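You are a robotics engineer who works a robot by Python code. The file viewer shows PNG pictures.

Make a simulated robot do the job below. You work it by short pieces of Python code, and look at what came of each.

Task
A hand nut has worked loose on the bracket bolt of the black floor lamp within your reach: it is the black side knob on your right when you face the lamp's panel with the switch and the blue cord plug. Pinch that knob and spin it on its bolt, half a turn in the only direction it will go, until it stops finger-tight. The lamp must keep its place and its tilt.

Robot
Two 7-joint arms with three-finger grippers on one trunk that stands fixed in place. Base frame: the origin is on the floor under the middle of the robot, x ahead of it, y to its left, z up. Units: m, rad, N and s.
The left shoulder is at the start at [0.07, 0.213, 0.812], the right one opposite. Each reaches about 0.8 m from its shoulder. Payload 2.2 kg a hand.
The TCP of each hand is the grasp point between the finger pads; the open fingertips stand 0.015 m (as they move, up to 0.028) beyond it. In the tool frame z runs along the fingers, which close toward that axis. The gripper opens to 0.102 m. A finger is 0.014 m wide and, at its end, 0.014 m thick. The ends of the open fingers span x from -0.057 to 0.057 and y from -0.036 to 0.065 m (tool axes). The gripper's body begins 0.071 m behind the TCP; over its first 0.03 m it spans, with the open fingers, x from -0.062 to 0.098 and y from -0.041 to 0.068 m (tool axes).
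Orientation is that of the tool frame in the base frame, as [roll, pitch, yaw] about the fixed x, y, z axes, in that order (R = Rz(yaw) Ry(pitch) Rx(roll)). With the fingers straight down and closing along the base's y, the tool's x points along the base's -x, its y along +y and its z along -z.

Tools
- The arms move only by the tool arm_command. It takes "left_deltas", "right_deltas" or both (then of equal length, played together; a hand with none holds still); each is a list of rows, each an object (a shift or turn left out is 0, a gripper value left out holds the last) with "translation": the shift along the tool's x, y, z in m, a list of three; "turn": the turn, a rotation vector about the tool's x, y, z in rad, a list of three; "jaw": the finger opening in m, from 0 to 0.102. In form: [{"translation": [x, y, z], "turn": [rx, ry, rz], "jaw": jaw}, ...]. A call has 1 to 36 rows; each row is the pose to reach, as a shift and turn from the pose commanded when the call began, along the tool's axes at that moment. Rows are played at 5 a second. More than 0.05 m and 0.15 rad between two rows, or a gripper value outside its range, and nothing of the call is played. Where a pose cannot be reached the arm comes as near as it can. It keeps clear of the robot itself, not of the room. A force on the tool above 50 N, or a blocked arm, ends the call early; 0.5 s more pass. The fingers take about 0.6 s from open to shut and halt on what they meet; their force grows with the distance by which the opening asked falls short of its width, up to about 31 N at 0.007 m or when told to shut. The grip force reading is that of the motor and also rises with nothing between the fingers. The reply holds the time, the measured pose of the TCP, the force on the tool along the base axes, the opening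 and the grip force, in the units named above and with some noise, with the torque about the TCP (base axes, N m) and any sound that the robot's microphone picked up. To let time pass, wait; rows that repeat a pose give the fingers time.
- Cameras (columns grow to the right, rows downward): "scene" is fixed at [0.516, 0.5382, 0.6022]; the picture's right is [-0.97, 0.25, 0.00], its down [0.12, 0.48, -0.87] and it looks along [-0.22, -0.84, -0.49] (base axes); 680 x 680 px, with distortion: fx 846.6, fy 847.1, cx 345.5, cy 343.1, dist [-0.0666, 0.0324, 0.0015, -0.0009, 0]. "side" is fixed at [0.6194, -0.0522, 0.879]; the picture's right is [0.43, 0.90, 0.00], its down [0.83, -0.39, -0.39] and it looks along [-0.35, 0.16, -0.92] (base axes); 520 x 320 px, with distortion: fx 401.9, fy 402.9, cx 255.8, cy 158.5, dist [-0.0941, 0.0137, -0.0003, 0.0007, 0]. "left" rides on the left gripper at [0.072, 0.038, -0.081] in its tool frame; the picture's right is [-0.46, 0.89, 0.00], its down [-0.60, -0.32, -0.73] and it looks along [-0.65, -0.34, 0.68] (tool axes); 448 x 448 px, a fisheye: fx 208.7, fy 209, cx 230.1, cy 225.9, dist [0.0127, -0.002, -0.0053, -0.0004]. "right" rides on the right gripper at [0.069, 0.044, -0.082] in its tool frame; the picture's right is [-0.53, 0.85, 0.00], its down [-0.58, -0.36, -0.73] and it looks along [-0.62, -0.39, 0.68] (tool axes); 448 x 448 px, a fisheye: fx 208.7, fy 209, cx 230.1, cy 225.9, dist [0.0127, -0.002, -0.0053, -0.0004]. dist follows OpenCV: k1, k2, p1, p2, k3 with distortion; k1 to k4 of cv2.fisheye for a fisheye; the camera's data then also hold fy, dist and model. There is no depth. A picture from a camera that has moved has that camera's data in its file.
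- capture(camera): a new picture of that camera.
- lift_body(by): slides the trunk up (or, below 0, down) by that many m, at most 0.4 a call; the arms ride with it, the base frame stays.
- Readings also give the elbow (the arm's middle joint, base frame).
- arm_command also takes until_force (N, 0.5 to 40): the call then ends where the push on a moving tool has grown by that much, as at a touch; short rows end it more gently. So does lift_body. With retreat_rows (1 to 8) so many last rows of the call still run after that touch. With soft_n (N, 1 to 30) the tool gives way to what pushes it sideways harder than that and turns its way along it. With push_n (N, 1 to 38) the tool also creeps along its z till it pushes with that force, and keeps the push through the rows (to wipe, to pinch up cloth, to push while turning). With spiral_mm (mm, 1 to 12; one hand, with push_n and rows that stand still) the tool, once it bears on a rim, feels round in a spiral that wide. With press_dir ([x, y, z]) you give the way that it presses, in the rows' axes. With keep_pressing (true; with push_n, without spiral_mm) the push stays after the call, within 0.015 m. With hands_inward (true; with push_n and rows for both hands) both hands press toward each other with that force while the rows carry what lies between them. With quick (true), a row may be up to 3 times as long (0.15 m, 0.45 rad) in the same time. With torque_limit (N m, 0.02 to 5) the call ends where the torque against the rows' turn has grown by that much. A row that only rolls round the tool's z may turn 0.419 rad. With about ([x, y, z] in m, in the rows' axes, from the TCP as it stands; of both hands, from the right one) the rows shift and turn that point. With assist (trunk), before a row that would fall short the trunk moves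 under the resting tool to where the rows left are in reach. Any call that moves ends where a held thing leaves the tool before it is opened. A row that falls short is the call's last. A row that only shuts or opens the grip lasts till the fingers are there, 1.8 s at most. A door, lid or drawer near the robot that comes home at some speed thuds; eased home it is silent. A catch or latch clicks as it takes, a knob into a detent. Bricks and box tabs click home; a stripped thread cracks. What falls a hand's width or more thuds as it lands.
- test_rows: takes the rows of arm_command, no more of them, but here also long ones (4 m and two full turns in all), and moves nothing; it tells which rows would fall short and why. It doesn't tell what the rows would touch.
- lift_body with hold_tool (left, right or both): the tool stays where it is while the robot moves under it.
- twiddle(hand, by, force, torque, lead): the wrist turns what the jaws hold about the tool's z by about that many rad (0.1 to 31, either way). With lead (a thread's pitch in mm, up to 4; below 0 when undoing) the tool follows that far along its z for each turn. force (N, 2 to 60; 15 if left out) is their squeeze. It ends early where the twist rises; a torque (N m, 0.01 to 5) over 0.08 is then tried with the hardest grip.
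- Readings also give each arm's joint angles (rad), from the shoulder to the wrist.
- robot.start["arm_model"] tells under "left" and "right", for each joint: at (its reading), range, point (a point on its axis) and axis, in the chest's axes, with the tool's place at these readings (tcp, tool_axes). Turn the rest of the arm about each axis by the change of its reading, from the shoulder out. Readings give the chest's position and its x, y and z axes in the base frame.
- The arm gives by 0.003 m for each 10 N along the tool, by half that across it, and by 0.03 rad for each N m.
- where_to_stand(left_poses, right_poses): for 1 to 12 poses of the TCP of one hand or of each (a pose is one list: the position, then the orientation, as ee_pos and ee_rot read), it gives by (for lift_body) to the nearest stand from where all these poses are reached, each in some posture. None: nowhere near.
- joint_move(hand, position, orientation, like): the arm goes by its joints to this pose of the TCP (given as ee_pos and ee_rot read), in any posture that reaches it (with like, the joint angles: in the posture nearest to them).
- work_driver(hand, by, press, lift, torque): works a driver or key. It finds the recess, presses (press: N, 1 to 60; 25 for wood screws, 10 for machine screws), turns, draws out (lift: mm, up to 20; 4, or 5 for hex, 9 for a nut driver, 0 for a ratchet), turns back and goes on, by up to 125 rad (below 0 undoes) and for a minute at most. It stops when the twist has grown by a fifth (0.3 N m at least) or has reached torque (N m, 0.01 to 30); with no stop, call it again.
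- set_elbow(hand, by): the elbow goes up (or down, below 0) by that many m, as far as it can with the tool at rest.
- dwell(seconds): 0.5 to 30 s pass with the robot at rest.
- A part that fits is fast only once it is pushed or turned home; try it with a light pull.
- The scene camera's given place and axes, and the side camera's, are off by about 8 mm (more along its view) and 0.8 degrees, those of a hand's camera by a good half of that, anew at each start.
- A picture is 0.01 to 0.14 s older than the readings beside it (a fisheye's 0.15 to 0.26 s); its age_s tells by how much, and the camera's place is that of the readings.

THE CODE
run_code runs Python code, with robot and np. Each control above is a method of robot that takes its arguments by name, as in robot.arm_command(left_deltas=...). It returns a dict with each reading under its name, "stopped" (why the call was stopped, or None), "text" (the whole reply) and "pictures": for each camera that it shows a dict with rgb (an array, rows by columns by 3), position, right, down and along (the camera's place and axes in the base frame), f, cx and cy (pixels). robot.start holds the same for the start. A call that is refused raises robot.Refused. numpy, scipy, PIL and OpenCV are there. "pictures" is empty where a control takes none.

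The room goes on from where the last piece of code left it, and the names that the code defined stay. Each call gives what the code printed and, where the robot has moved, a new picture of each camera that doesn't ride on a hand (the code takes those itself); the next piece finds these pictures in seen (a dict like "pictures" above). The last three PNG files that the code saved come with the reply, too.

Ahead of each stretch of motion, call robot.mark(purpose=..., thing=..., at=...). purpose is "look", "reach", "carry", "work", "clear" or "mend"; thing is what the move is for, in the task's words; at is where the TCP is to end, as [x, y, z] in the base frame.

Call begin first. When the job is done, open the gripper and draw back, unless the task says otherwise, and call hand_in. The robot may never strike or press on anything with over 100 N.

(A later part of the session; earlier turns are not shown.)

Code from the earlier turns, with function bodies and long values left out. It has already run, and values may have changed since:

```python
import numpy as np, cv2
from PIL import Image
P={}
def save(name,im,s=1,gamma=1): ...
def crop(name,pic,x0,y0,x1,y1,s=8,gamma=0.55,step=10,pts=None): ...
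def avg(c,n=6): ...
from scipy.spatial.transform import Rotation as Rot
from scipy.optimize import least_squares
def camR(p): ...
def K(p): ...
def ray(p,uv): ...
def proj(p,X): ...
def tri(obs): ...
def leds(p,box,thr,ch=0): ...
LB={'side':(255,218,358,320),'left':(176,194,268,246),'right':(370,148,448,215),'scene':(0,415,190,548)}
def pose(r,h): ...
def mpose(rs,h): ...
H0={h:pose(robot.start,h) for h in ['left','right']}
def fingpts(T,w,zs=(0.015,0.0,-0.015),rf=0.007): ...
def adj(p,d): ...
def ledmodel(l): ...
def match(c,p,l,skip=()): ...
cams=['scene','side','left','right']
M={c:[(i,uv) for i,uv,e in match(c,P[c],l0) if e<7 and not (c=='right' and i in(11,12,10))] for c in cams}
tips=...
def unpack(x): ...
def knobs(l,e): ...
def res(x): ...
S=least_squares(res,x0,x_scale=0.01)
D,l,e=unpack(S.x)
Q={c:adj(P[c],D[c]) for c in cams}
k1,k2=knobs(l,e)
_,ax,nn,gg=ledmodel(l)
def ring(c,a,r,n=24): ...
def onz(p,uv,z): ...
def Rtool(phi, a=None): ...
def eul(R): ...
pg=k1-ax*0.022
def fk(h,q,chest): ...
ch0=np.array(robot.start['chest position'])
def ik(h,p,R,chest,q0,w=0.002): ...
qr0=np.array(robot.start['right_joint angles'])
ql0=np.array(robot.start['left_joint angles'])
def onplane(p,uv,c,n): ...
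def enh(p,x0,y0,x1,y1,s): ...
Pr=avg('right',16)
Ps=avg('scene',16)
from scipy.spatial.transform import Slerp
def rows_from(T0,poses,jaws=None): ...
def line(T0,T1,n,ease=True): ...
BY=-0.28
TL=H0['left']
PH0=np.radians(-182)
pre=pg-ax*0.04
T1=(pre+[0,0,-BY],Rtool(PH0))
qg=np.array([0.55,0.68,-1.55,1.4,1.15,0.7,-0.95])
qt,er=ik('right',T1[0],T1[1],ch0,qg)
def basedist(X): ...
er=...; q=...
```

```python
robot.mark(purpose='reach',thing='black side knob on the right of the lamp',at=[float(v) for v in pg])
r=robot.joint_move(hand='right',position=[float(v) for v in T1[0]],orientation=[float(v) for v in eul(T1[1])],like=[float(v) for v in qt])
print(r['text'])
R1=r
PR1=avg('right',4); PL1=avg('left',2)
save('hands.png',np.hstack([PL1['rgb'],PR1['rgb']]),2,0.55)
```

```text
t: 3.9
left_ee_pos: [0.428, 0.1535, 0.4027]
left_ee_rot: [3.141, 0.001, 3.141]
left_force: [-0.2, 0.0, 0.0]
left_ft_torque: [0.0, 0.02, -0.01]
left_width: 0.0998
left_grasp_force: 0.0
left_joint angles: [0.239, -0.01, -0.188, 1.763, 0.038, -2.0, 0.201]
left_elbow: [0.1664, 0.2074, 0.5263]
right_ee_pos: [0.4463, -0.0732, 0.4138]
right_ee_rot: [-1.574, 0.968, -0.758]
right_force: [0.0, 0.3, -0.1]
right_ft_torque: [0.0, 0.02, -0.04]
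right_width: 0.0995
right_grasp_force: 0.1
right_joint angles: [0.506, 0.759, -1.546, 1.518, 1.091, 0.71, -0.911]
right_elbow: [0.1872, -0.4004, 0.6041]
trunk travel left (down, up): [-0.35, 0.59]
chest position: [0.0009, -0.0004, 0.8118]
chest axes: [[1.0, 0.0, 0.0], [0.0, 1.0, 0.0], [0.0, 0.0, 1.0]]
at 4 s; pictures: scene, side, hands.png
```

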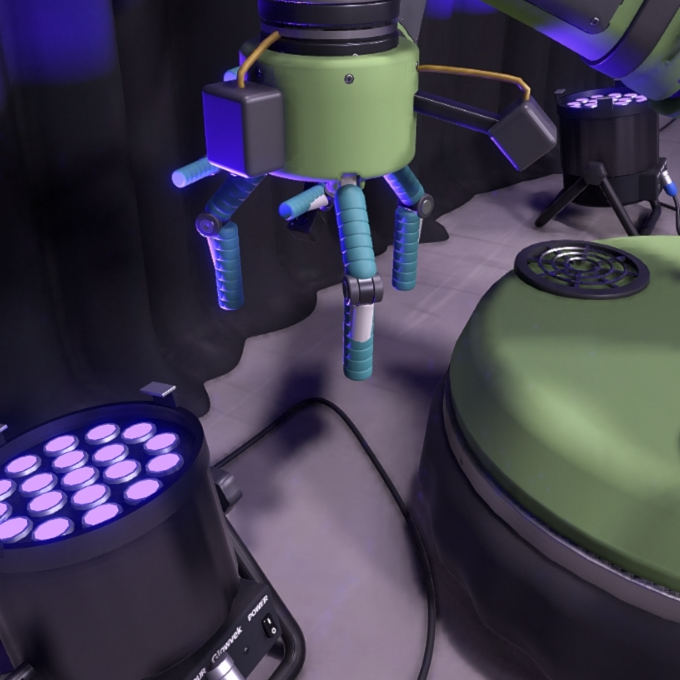

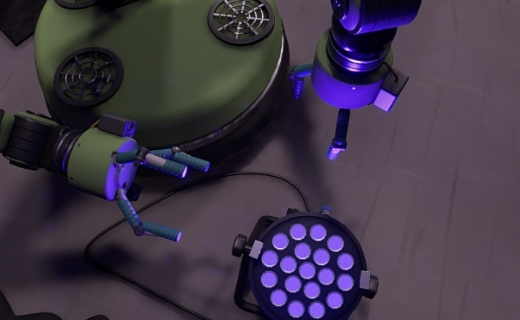

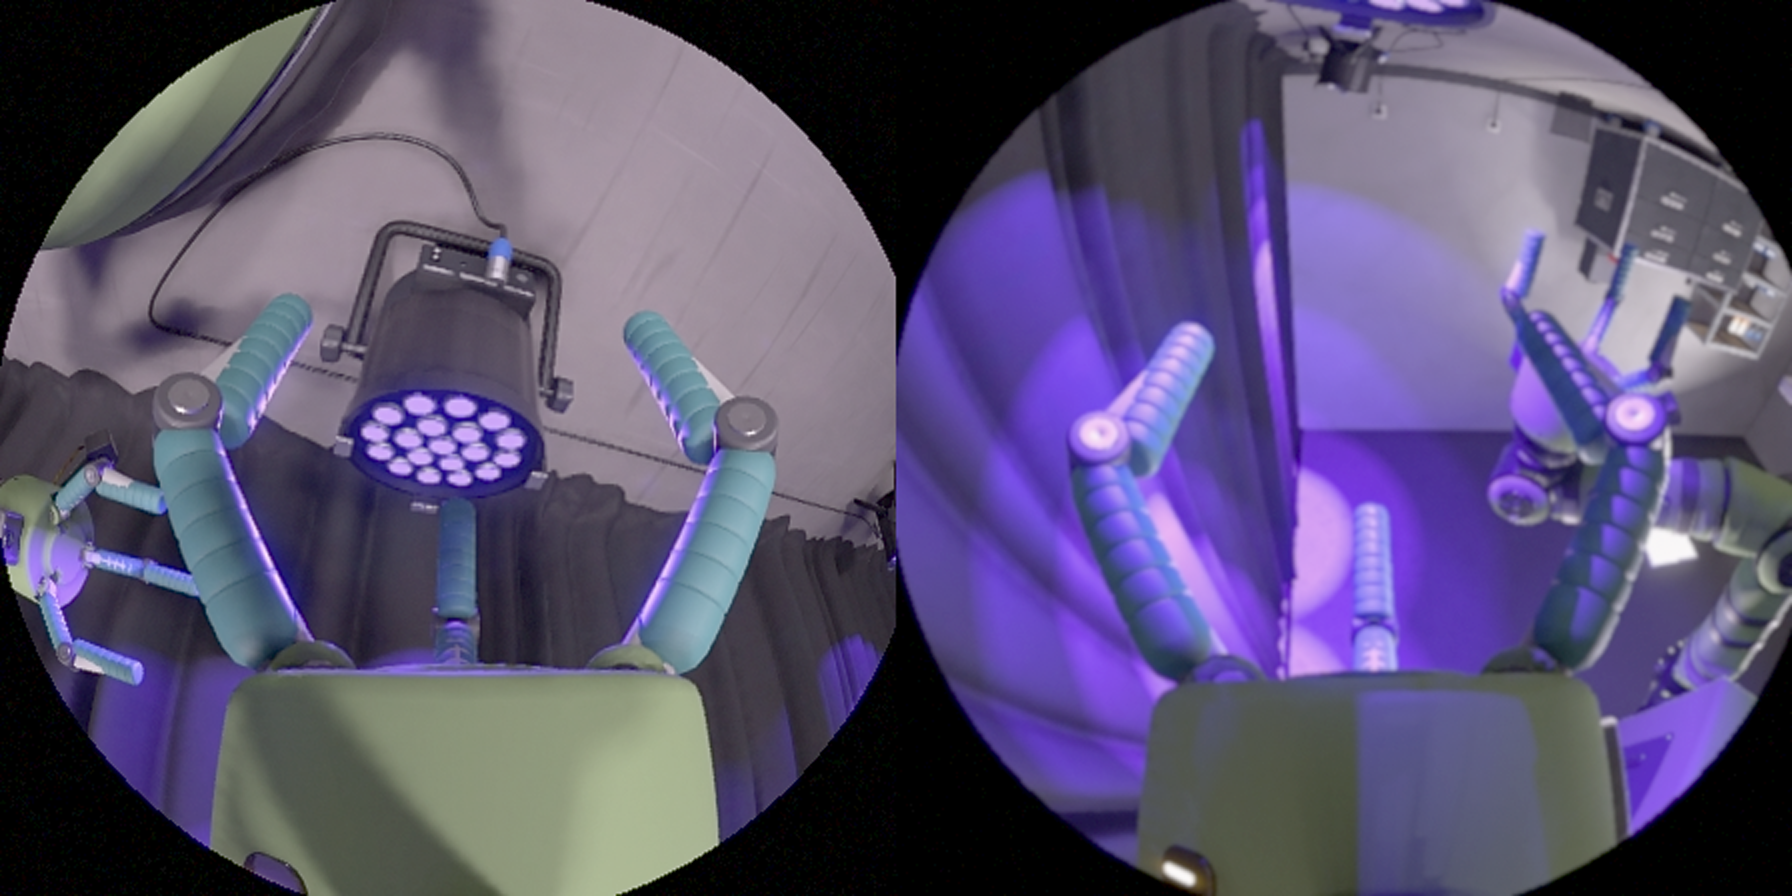

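```python
T=pose(R1,'right')
cp=T[0]+T[1]@np.array([.09,.057,-.091])
print(cp,proj(Q['scene'],cp))
X=onplane(Q['scene'],(308,241),cp,np.array([0,1.,0])); print('lowest',X)
assert X[2]+BY>0.015
r=robot.lift_body(by=BY,hold_tool='left')
print(r['text']); R2=r
PR2=avg('right',8); PL2=avg('left',8)
save('hands.png',np.hstack([PL2['rgb'],PR2['rgb']]),2,0.5)
```

```text
[ 0.3867 -0.1424  0.3075] [[302.1018 238.2198]]
lowest [ 0.3814 -0.1424  0.3043]
t: 9.1
left_ee_pos: [0.429, 0.1526, 0.402]
left_ee_rot: [3.141, 0.003, 3.141]
left_force: [-0.4, 0.1, 0.2]
left_ft_torque: [0.04, 0.0, -0.01]
left_width: 0.0998
left_grasp_force: 0.2
left_joint angles: [1.367, 0.672, -1.03, 1.953, 1.567, -2.011, 1.237]
left_elbow: [0.3187, 0.3838, 0.4967]
right_ee_pos: [0.4447, -0.0751, 0.1341]
right_ee_rot: [-1.573, 0.97, -0.757]
right_force: [-0.2, -0.3, -0.4]
right_ft_torque: [0.0, 0.02, 0.05]
right_width: 0.0995
right_grasp_force: 0.0
right_joint angles: [0.525, 0.756, -1.58, 1.508, 1.11, 0.73, -0.916]
right_elbow: [0.1913, -0.3997, 0.3284]
trunk travel left (down, up): [-0.07, 0.87]
chest position: [0.0003, 0.0, 0.535]
chest axes: [[1.0, 0.0, 0.0], [0.0, 1.0, 0.0], [0.0, 0.0, 1.0]]
at 9 s; pictures: scene, side, hands.png
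```

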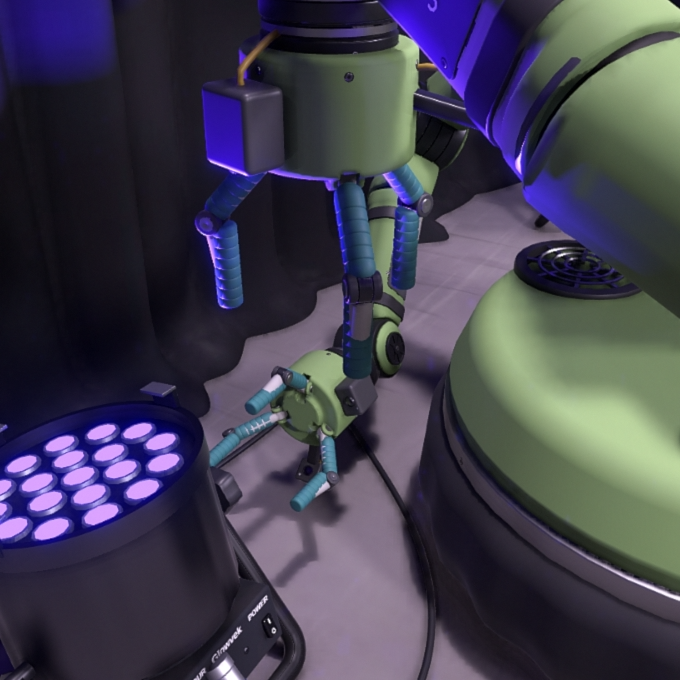

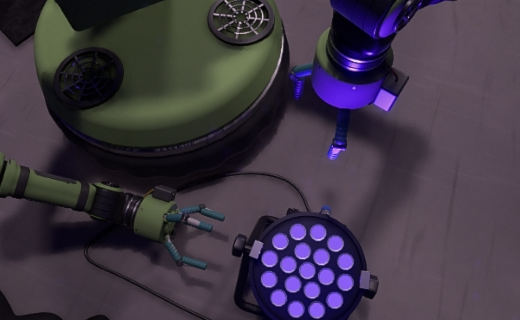

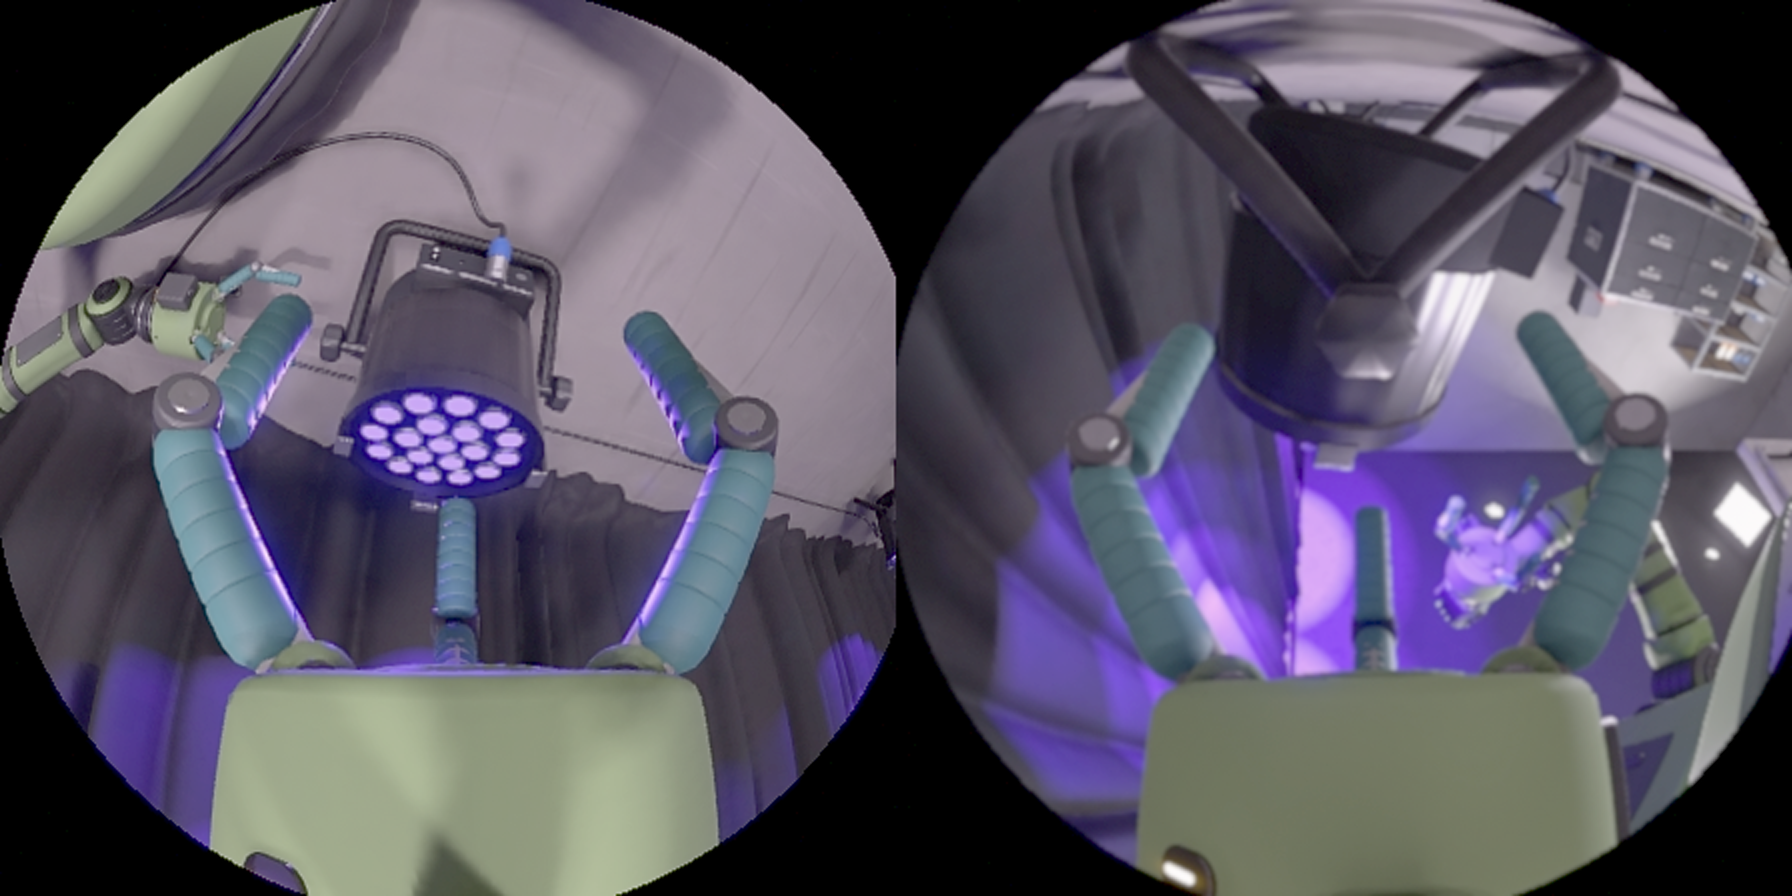

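```python
P2={'right':PR2,'left':PL2,'scene':avg('scene',8),'side':avg('side',8)}
Q2={c:adj(P2[c],D[c]) for c in cams}
H2={h:pose(R2,h) for h in ['left','right']}
def hexpts(c,a,rv=.0195,ang=30,offs=(-.009,.009)):
    u=np.array([0,0,1.]);v=np.cross(a,u);t=np.radians(ang+60*np.arange(6))
    return np.concatenate([c+a*o+rv*(np.outer(np.cos(t),u)+np.outer(np.sin(t),v)) for o in offs])
hp=hexpts(k1,ax)
crop('a.png',Q2['right'],195,125,275,205,14,gamma=.5,pts=proj(Q2['right'],np.r_[hp,[k1-ax*.009]]))
crop('b.png',Q2['scene'],190,370,350,530,7,pts=proj(Q2['scene'],np.r_[hp,fingpts(H2['right'],.1,zs=(e[3],),rf=e[4])]))
crop('c.png',Q2['side'],160,195,270,280,10,pts=proj(Q2['side'],np.r_[hp,fingpts(H2['right'],.1,zs=(e[3],),rf=e[4])]))
print(H2['right'][1].T@(P2['right']['position']-H2['right'][0]))
```

```text
[ 0.0703  0.0432 -0.0792]
at 9 s; pictures: a.png, b.png, c.png
```

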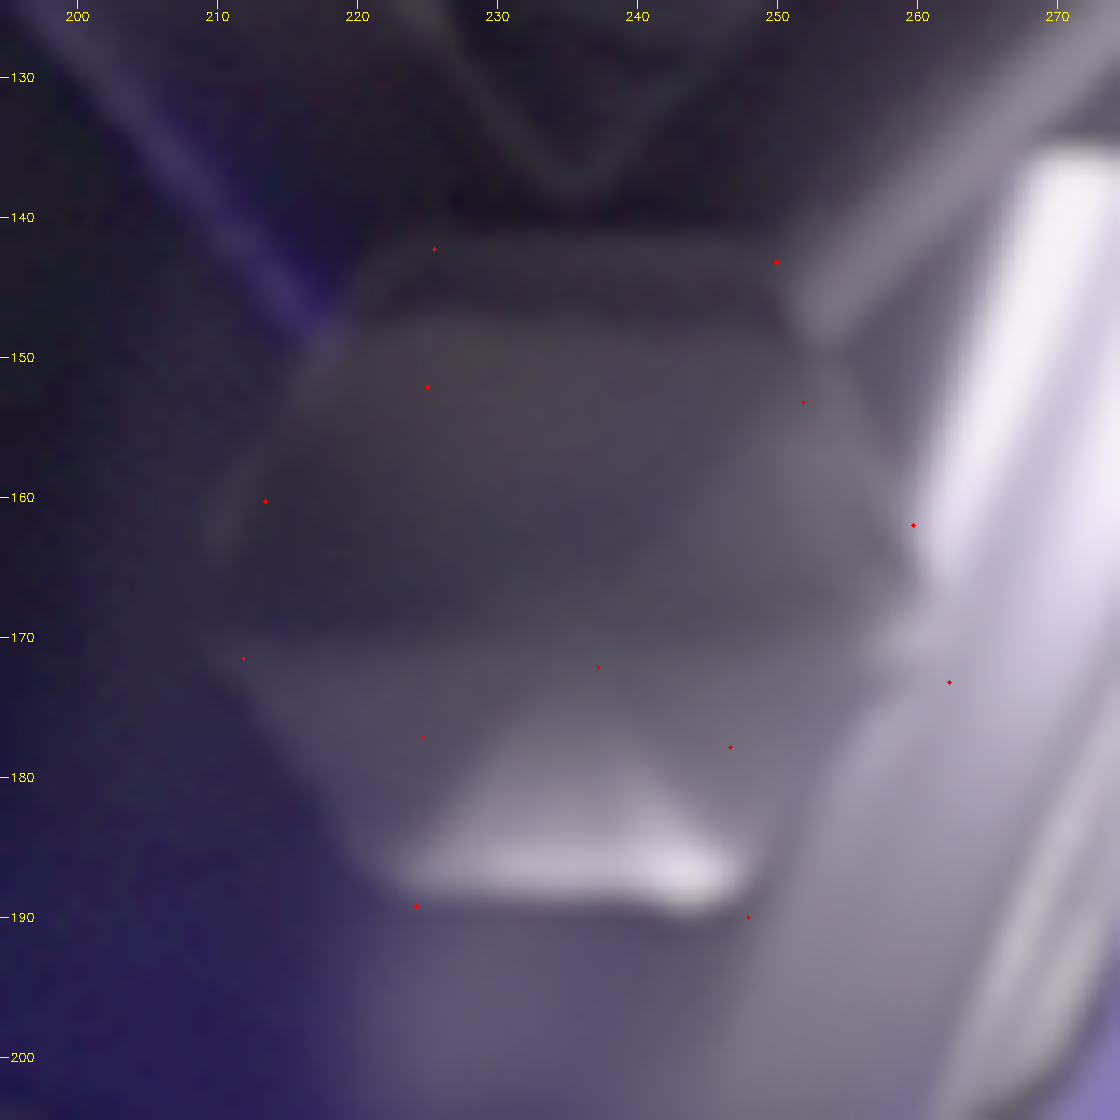

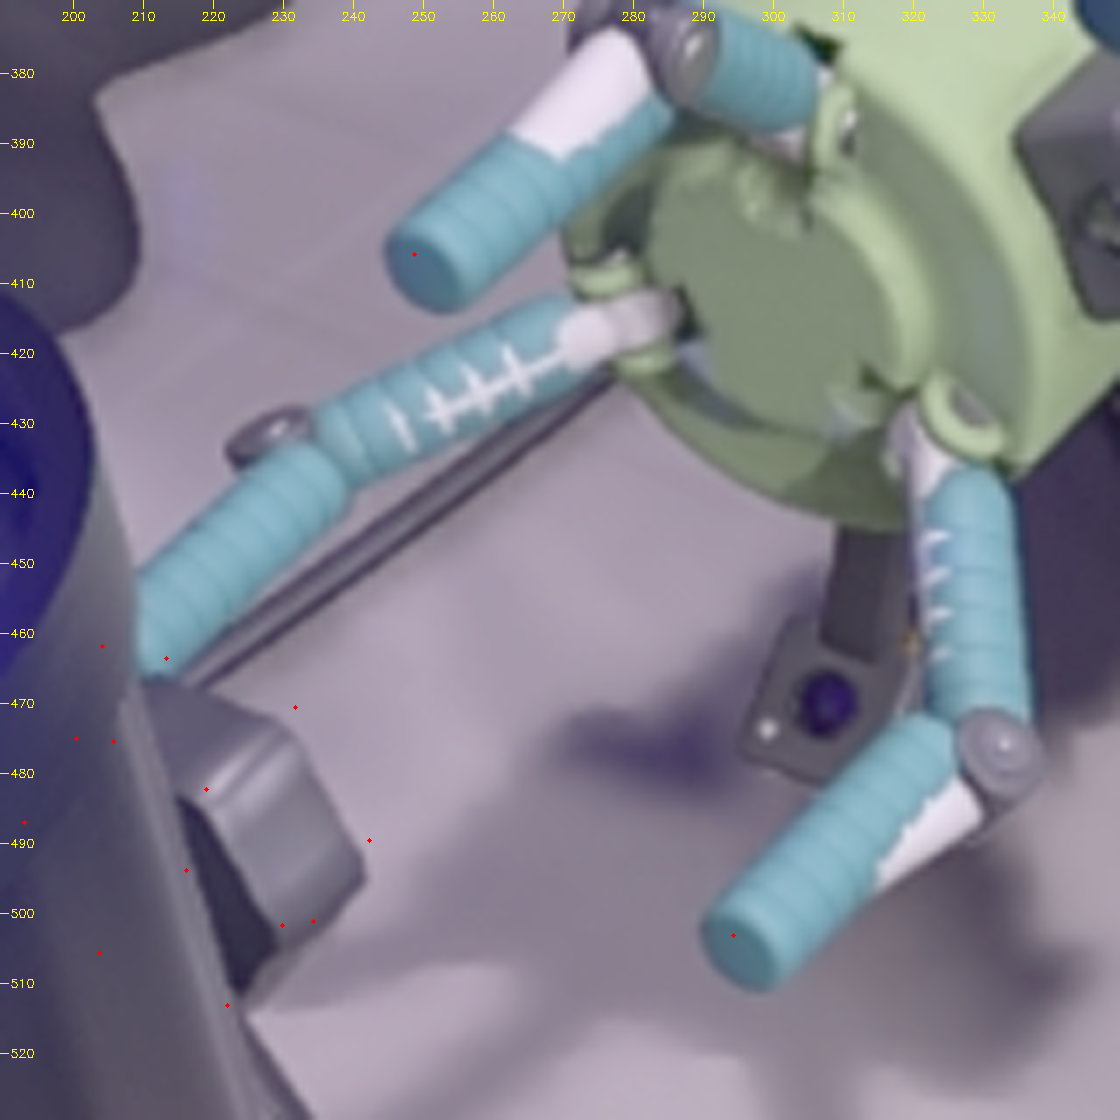

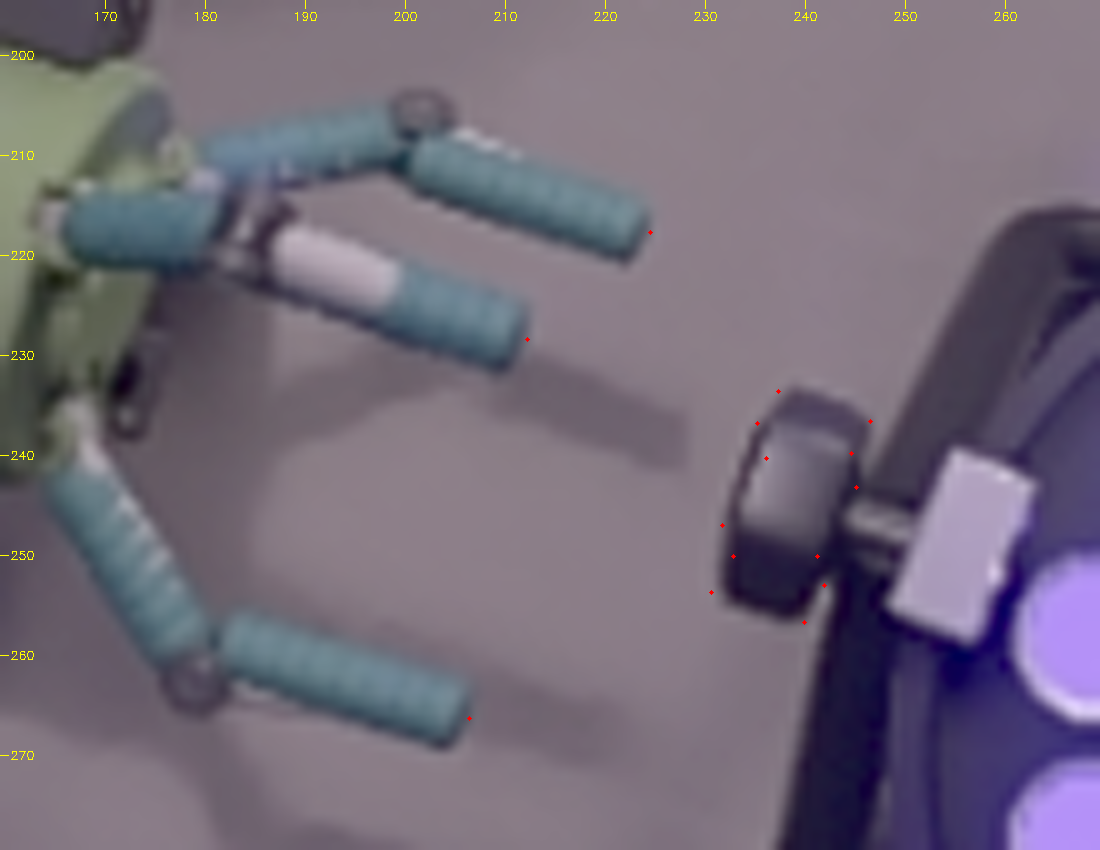

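```python
MT={'right':np.array([0.069,0.044,-0.082]),'left':np.array([0.072,0.038,-0.081])}
MR={h:camR(P[h])@H0[h][1] for h in H0}
def toolfromcam(p,h):
    R=camR(p).T@MR[h]; return p['position']-R@MT[h],R
G0={h:toolfromcam(P[h],h) for h in H0}; G2={h:toolfromcam(P2[h],h) for h in H0}
print(G2['right'][0],H2['right'][0],Rot.from_matrix(G2['right'][1]@H2['right'][1].T).as_rotvec())
tips2=[('scene','right',1,(249.6,408)),('scene','right',0,(294.8,505.5)),('side','right',0,(223.3,217.5)),('side','right',1,(211,228.2)),('side','right',2,(205.3,266))]
def res2(x):
    D,l,e=unpack(x); Q={c:adj(P[c],D[c]) for c in cams}; Qb={c:adj(P2[c],D[c]) for c in cams}; r=[]
    pts,a,n,g=ledmodel(l)
    for c in cams:
        uv=proj(Q[c],pts)
        for i,o in M[c]: r+=list((uv[i]-o)/0.8)
        s=1 if c in('scene','side') else .6
        r+=list(D[c][:3]/(np.array([.004,.004,.007])*s))+list(D[c][3:]/(0.009*s))
    for c,h,i,o in tips:
        r+=list((proj(Q[c],fingpts(G0[h],0.1,zs=(e[3],),rf=e[4])[i])[0]-o)/(1.2 if c!='scene' else 1.8))
    for c,h,i,o in tips2:
        r+=list((proj(Q[c],fingpts(G2[h],0.1,zs=(e[3],),rf=e[4])[i])[0]-o)/0.5)
    k1,k2=knobs(l,e); k1=k1+e[5:8]
    for c,k,o in [('side',k1,(238.7,245)),('left',k1,(165.2,171.2)),('right',k1,(341.3,128.5)),('side',k2,(370,286)),('left',k2,(279.5,197))]:
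        r+=list((proj(Q[c],k)[0]-o)/0.6)
    hp=hexpts(k1,a,rv=e[8],ang=e[9],offs=(-e[10],e[10]))
    # vertices: 0:30 1:90 2:150 3:210 4:270 5:330
    uv=proj(Qb['right'],hp)
    for i,o in [(0,(222,188)),(1,(209.3,170.3)),(2,(221.5,148.3)),(3,(250.5,148.5)),(4,(261.3,170.3)),(5,(248,188.5)),(8,(223,141.5)),(9,(249,142))]: r+=list((uv[i]-o)/1.0)
    uv=proj(Qb['scene'],hp)
    for i,o in [(5,(230.5,473)),(4,(242.3,494)),(11,(217.8,484)),(10,(229.3,504.5))]: r+=list((uv[i]-o)/1.2)
    r+=[(e[3]-.015)/.002,(e[4]-.007)/.001]+list(e[5:8]/.002)
    return np.array(r)
S2=least_squares(res2,np.r_[S.x,0,0,0,.0195,30,.008],x_scale=np.r_[np.ones(42)*.01,10,.01])
D2,l2,e2=unpack(S2.x); print(S2.cost,D2,l2,e2,np.degrees(l2[3:5]))
print(np.round(S2.fun[-49:],1))
kk=knobs(l2,e2)[0]+e2[5:8]; a2=ledmodel(l2)[1]
print('knob',kk,'tool frame',G2['right'][1].T@(kk-G2['right'][0]),'axis in tool',G2['right'][1].T@a2)
```

```text
[ 0.4475 -0.0738  0.1334] [ 0.4447 -0.0751  0.1341] [-0.001   0.0001  0.0024]
31.40346616640966 {'scene': array([-0.0017, -0.    , -0.0119,  0.0102,  0.0104,  0.0129]), 'side': array([-0.0022,  0.0015, -0.0021,  0.0125, -0.0023,  0.0009]), 'left': array([-0.0019,  0.0049, -0.0036, -0.0029, -0.0055,  0.0041]), 'right': array([-0.004 ,  0.0017, -0.0072, -0.0054, -0.0007, -0.0078])} [ 0.5897  0.0503  0.2292  0.8197  0.2164  0.0311  0.0621 -0.0015 -0.0022] [ 0.096   0.1236  0.1249  0.0143  0.0083  0.0003 -0.0003 -0.0006  0.021
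 28.7226  0.0083] [46.9678 12.4017]
[-0.3  0.7 -0.2  0.2  0.3  0.1  0.7  0.4  0.1  0.5  0.5  0.   1.1  0.4
  0.7 -0.7  0.1  0.6 -0.3 -0.4  0.5 -0.1 -0.2 -0.7  0.5  0.8 -0.5  1.
  0.2 -0.1 -0.8 -0.4 -0.4 -1.  -0.7 -1.1  0.4 -0.5 -0.3 -0.8  1.3 -0.6
  1.1 -0.2 -0.3  1.3  0.2 -0.2 -0.3]
knob [ 0.4906 -0.0263  0.1348] tool frame [-0.0018 -0.0001  0.0641] axis in tool [-0.0026  0.0003  1.    ]
at 9 s; pictures: none, as the robot has not moved
```

```python
n=8; rows=[]
for i in range(1,n+1):
    s=i/n; se=0.5*s+0.5*(0.5-0.5*np.cos(np.pi*s)); sl=min(1,s*1.6)
    rows.append({'translation':[-0.0018*sl,-0.0001*sl,0.041*se],'turn':[0,0,0.01*sl],'jaw':0.1-(0.1-0.048)*s})
print(robot.test_rows(right_deltas=rows)['text'])
r=robot.arm_command(right_deltas=rows,until_force=6)
print(r['text']); R3=r
P3={c:avg(c,8) for c in cams}; Q3={c:adj(P3[c],D2[c]) for c in cams}
G3=toolfromcam(P3['right'],'right'); print(G3[0],G3[1].T@(kk-G3[0]),G3[1].T@a2)
hp=hexpts(kk,a2,rv=e2[8],ang=e2[9],offs=(-e2[10],e2[10]))
fp=fingpts(G3,r['right_width'],zs=(0.0275,),rf=e2[4])
crop('a.png',Q3['right'],165,135,305,275,8,gamma=.5,pts=proj(Q3['right'],np.r_[hp,fp]))
a=crop('b.png',Q3['scene'],190,430,290,530,8,pts=proj(Q3['scene'],np.r_[hp,fp]))
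b=crop('b.png',Q3['side'],205,215,275,265,16,pts=proj(Q3['side'],np.r_[hp,fp]))
Image.fromarray(np.hstack([a,b])).save('b.png')
crop('c.png',Q3['left'],130,140,200,200,14,pts=proj(Q3['left'],np.r_[hp,fp]))
```

```text
every row is in reach
t: 11.3
left_ee_pos: [0.4289, 0.1525, 0.4015]
left_ee_rot: [3.141, 0.003, 3.141]
left_force: [0.0, 0.0, -0.3]
left_ft_torque: [0.01, -0.01, 0.04]
left_width: 0.0998
left_grasp_force: 0.2
left_joint angles: [1.365, 0.672, -1.031, 1.955, 1.567, -2.011, 1.237]
left_elbow: [0.3187, 0.3838, 0.4967]
right_ee_pos: [0.4725, -0.0439, 0.1353]
right_ee_rot: [-1.567, 0.98, -0.748]
right_force: [0.6, -0.8, 0.6]
right_ft_torque: [-0.01, -0.01, 0.03]
right_width: 0.0458
right_grasp_force: 0.0
right_joint angles: [0.559, 0.654, -1.552, 1.429, 1.121, 0.679, -0.897]
right_elbow: [0.2076, -0.3788, 0.3174]
right joints allow a turn about the tool's z of: [4.014, -2.793]
trunk travel left (down, up): [-0.07, 0.87]
chest position: [0.0003, 0.0, 0.535]
chest axes: [[1.0, 0.0, 0.0], [0.0, 1.0, 0.0], [0.0, 0.0, 1.0]]
[ 0.4735 -0.0446  0.1355] [0.0007 0.0004 0.025 ] [0.0028 0.001  1.    ]
at 11 s; pictures: scene, side, a.png, b.png, c.png
```

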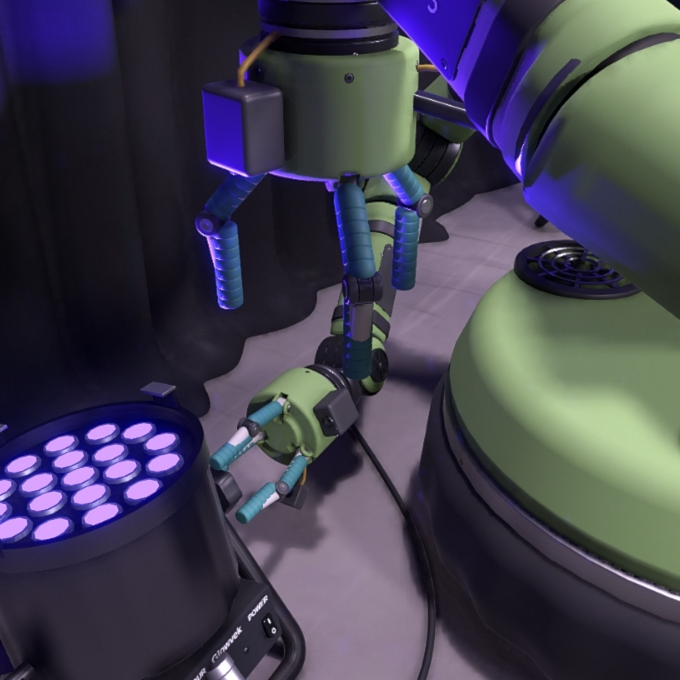

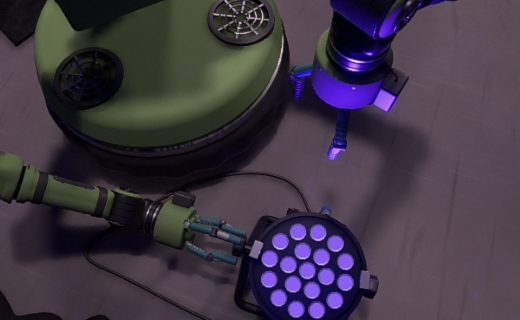

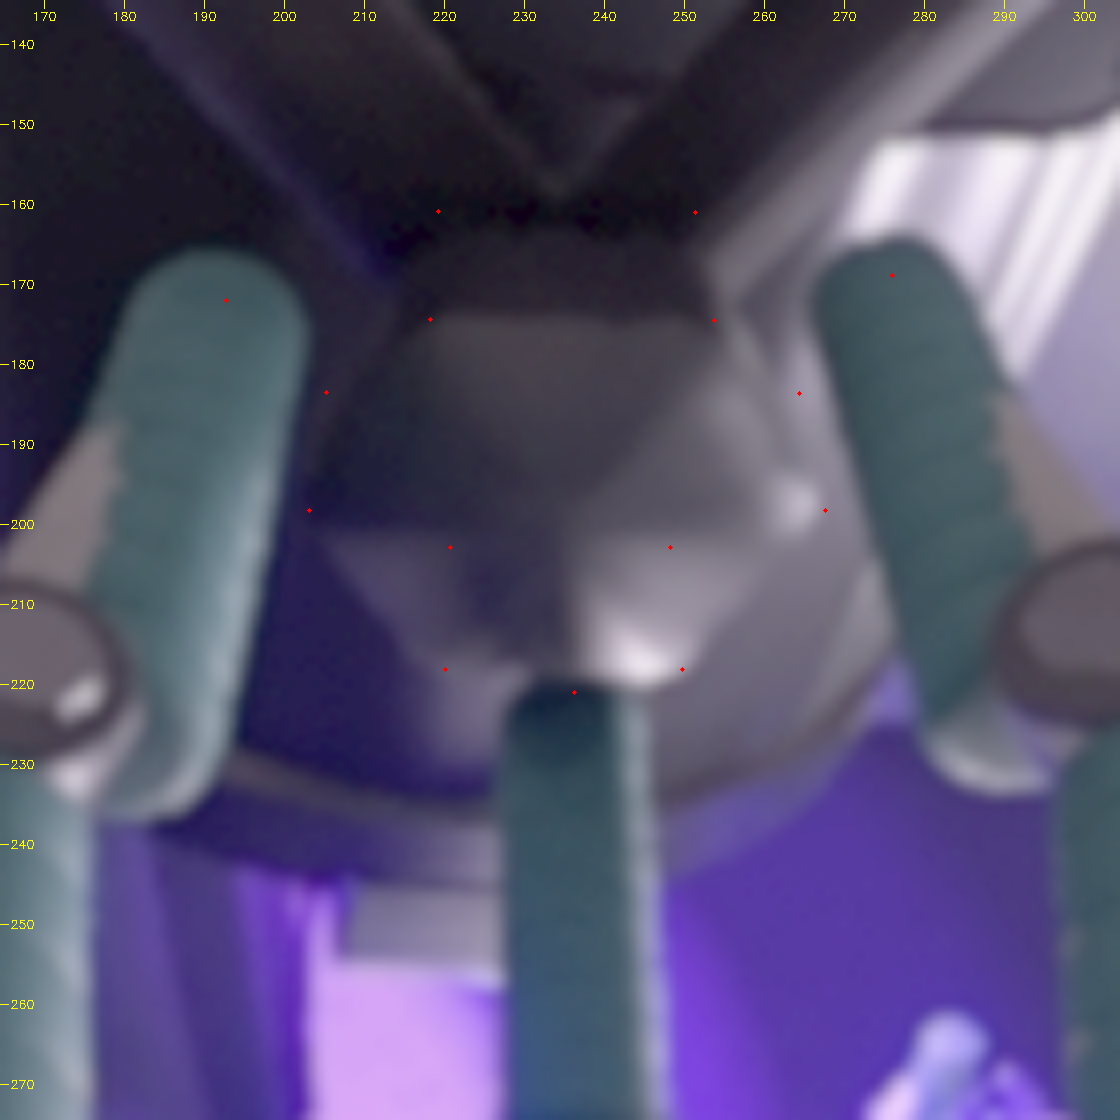

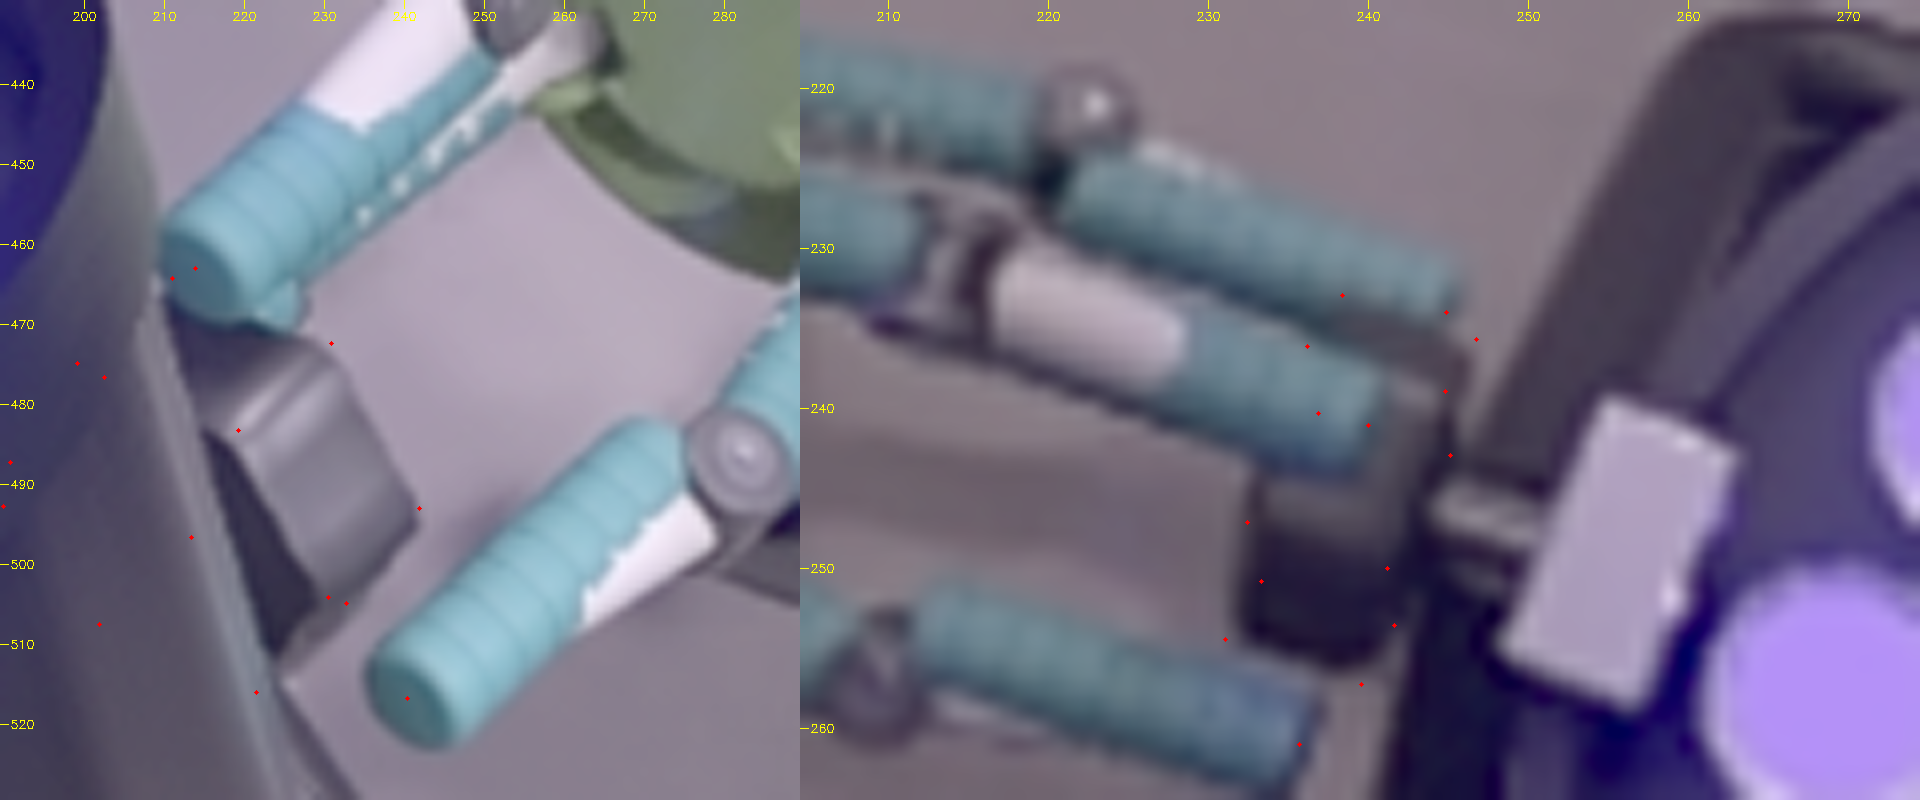

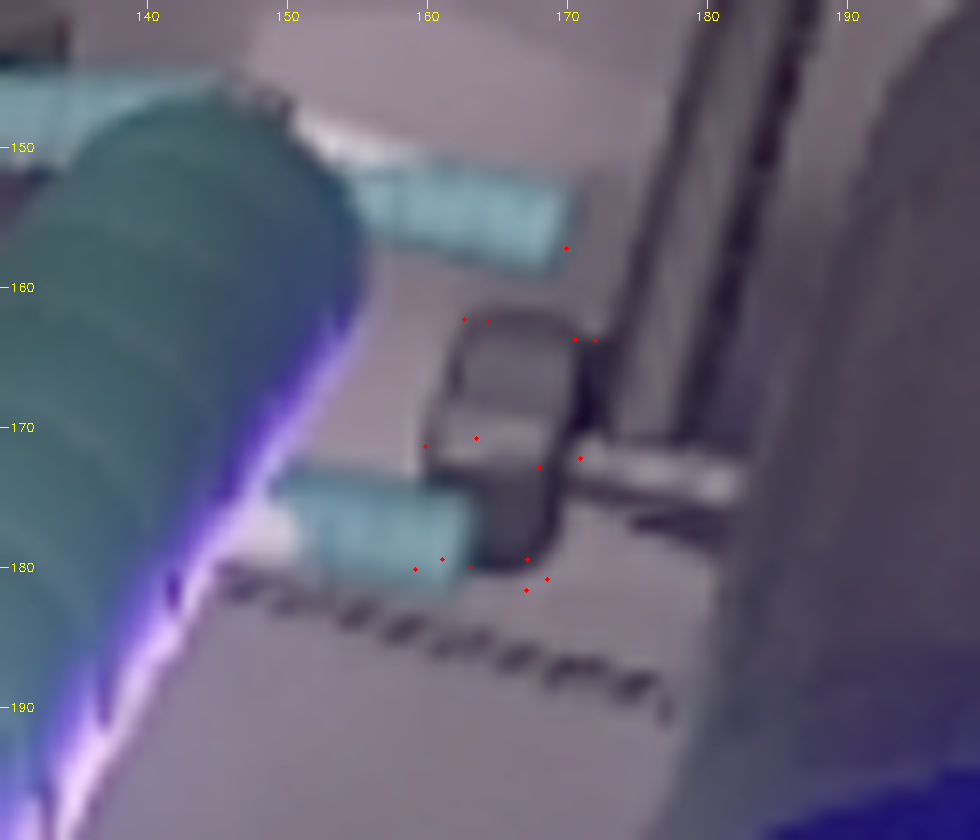

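```python
robot.mark(purpose='reach',thing='black side knob on the right of the lamp',at=[0.4735,-0.043,0.135])
t=[0.0006,0.0003,0.0015]
rows=[{'translation':t,'jaw':0.040},{'translation':t,'jaw':0.030},{'translation':t},{'translation':t},{'translation':t}]
r=robot.arm_command(right_deltas=rows,soft_n=2)
print(r['text']); R4=r
P4={c:avg(c,6) for c in cams}; Q4={c:adj(P4[c],D2[c]) for c in cams}
G4=toolfromcam(P4['right'],'right'); print(G4[0],G4[1].T@(kk-G4[0]),G4[1].T@a2)
def show(Qx):
    crop('a.png',Qx['right'],165,135,305,275,6,gamma=.5)
    a=crop('b.png',Qx['scene'],190,430,290,530,8)
    b=crop('b.png',Qx['side'],205,215,275,265,16)
    Image.fromarray(np.hstack([a,b])).save('b.png')
    crop('c.png',Qx['left'],130,140,200,200,12)
def lampshift(Px):
    out={}
    for c in ['side','scene']:
        v=Px[c]['rgb'][{'side':270,'scene':477}[c],{'side':306,'scene':79}[c],0]
        L=leds(Px[c],LB[c],v*(0.7 if c!='scene' else 0.9)); ds=[]
        for i,o in M[c]:
            j=np.linalg.norm(L[:,:2]-o,axis=1).argmin(); ds.append(L[j,:2]-o)
        out[c]=np.median(ds,0).round(2)
    return out
show(Q4); print(lampshift(P4))
```

```text
t: 12.8
left_ee_pos: [0.4292, 0.1532, 0.4024]
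left_ee_rot: [3.141, 0.003, 3.141]
left_force: [0.2, -0.4, 0.9]
left_mean force: [0.12, -0.15, 0.14]
left_ft_torque: [0.0, -0.03, 0.0]
left_width: 0.0998
left_grasp_force: 0.1
left_joint angles: [1.365, 0.672, -1.031, 1.955, 1.567, -2.011, 1.237]
left_elbow: [0.3187, 0.3838, 0.4967]
right_ee_pos: [0.473, -0.0416, 0.1339]
right_ee_rot: [-1.562, 0.983, -0.742]
right_force: [0.3, 0.2, 1.5]
right_mean force: [-0.62, -0.57, 2.11]
right_ft_torque: [0.04, -0.01, -0.07]
right_width: 0.0356
right_grasp_force: 30.2
right_joint angles: [0.559, 0.651, -1.552, 1.424, 1.121, 0.681, -0.892]
right_elbow: [0.2051, -0.3725, 0.3176]
right joints allow a turn about the tool's z of: [4.014, -2.793]
trunk travel left (down, up): [-0.07, 0.87]
chest position: [0.0002, 0.0, 0.535]
chest axes: [[1.0, 0.0, 0.0002], [0.0, 1.0, 0.0], [-0.0002, 0.0, 1.0]]
[ 0.4742 -0.042   0.1344] [ 0.0005 -0.0013  0.0227] [0.003  0.0022 1.    ]
{'side': array([0.01, 0.  ]), 'scene': array([0.02, 0.01])}
at 13 s; pictures: scene, side, a.png, b.png, c.png
```

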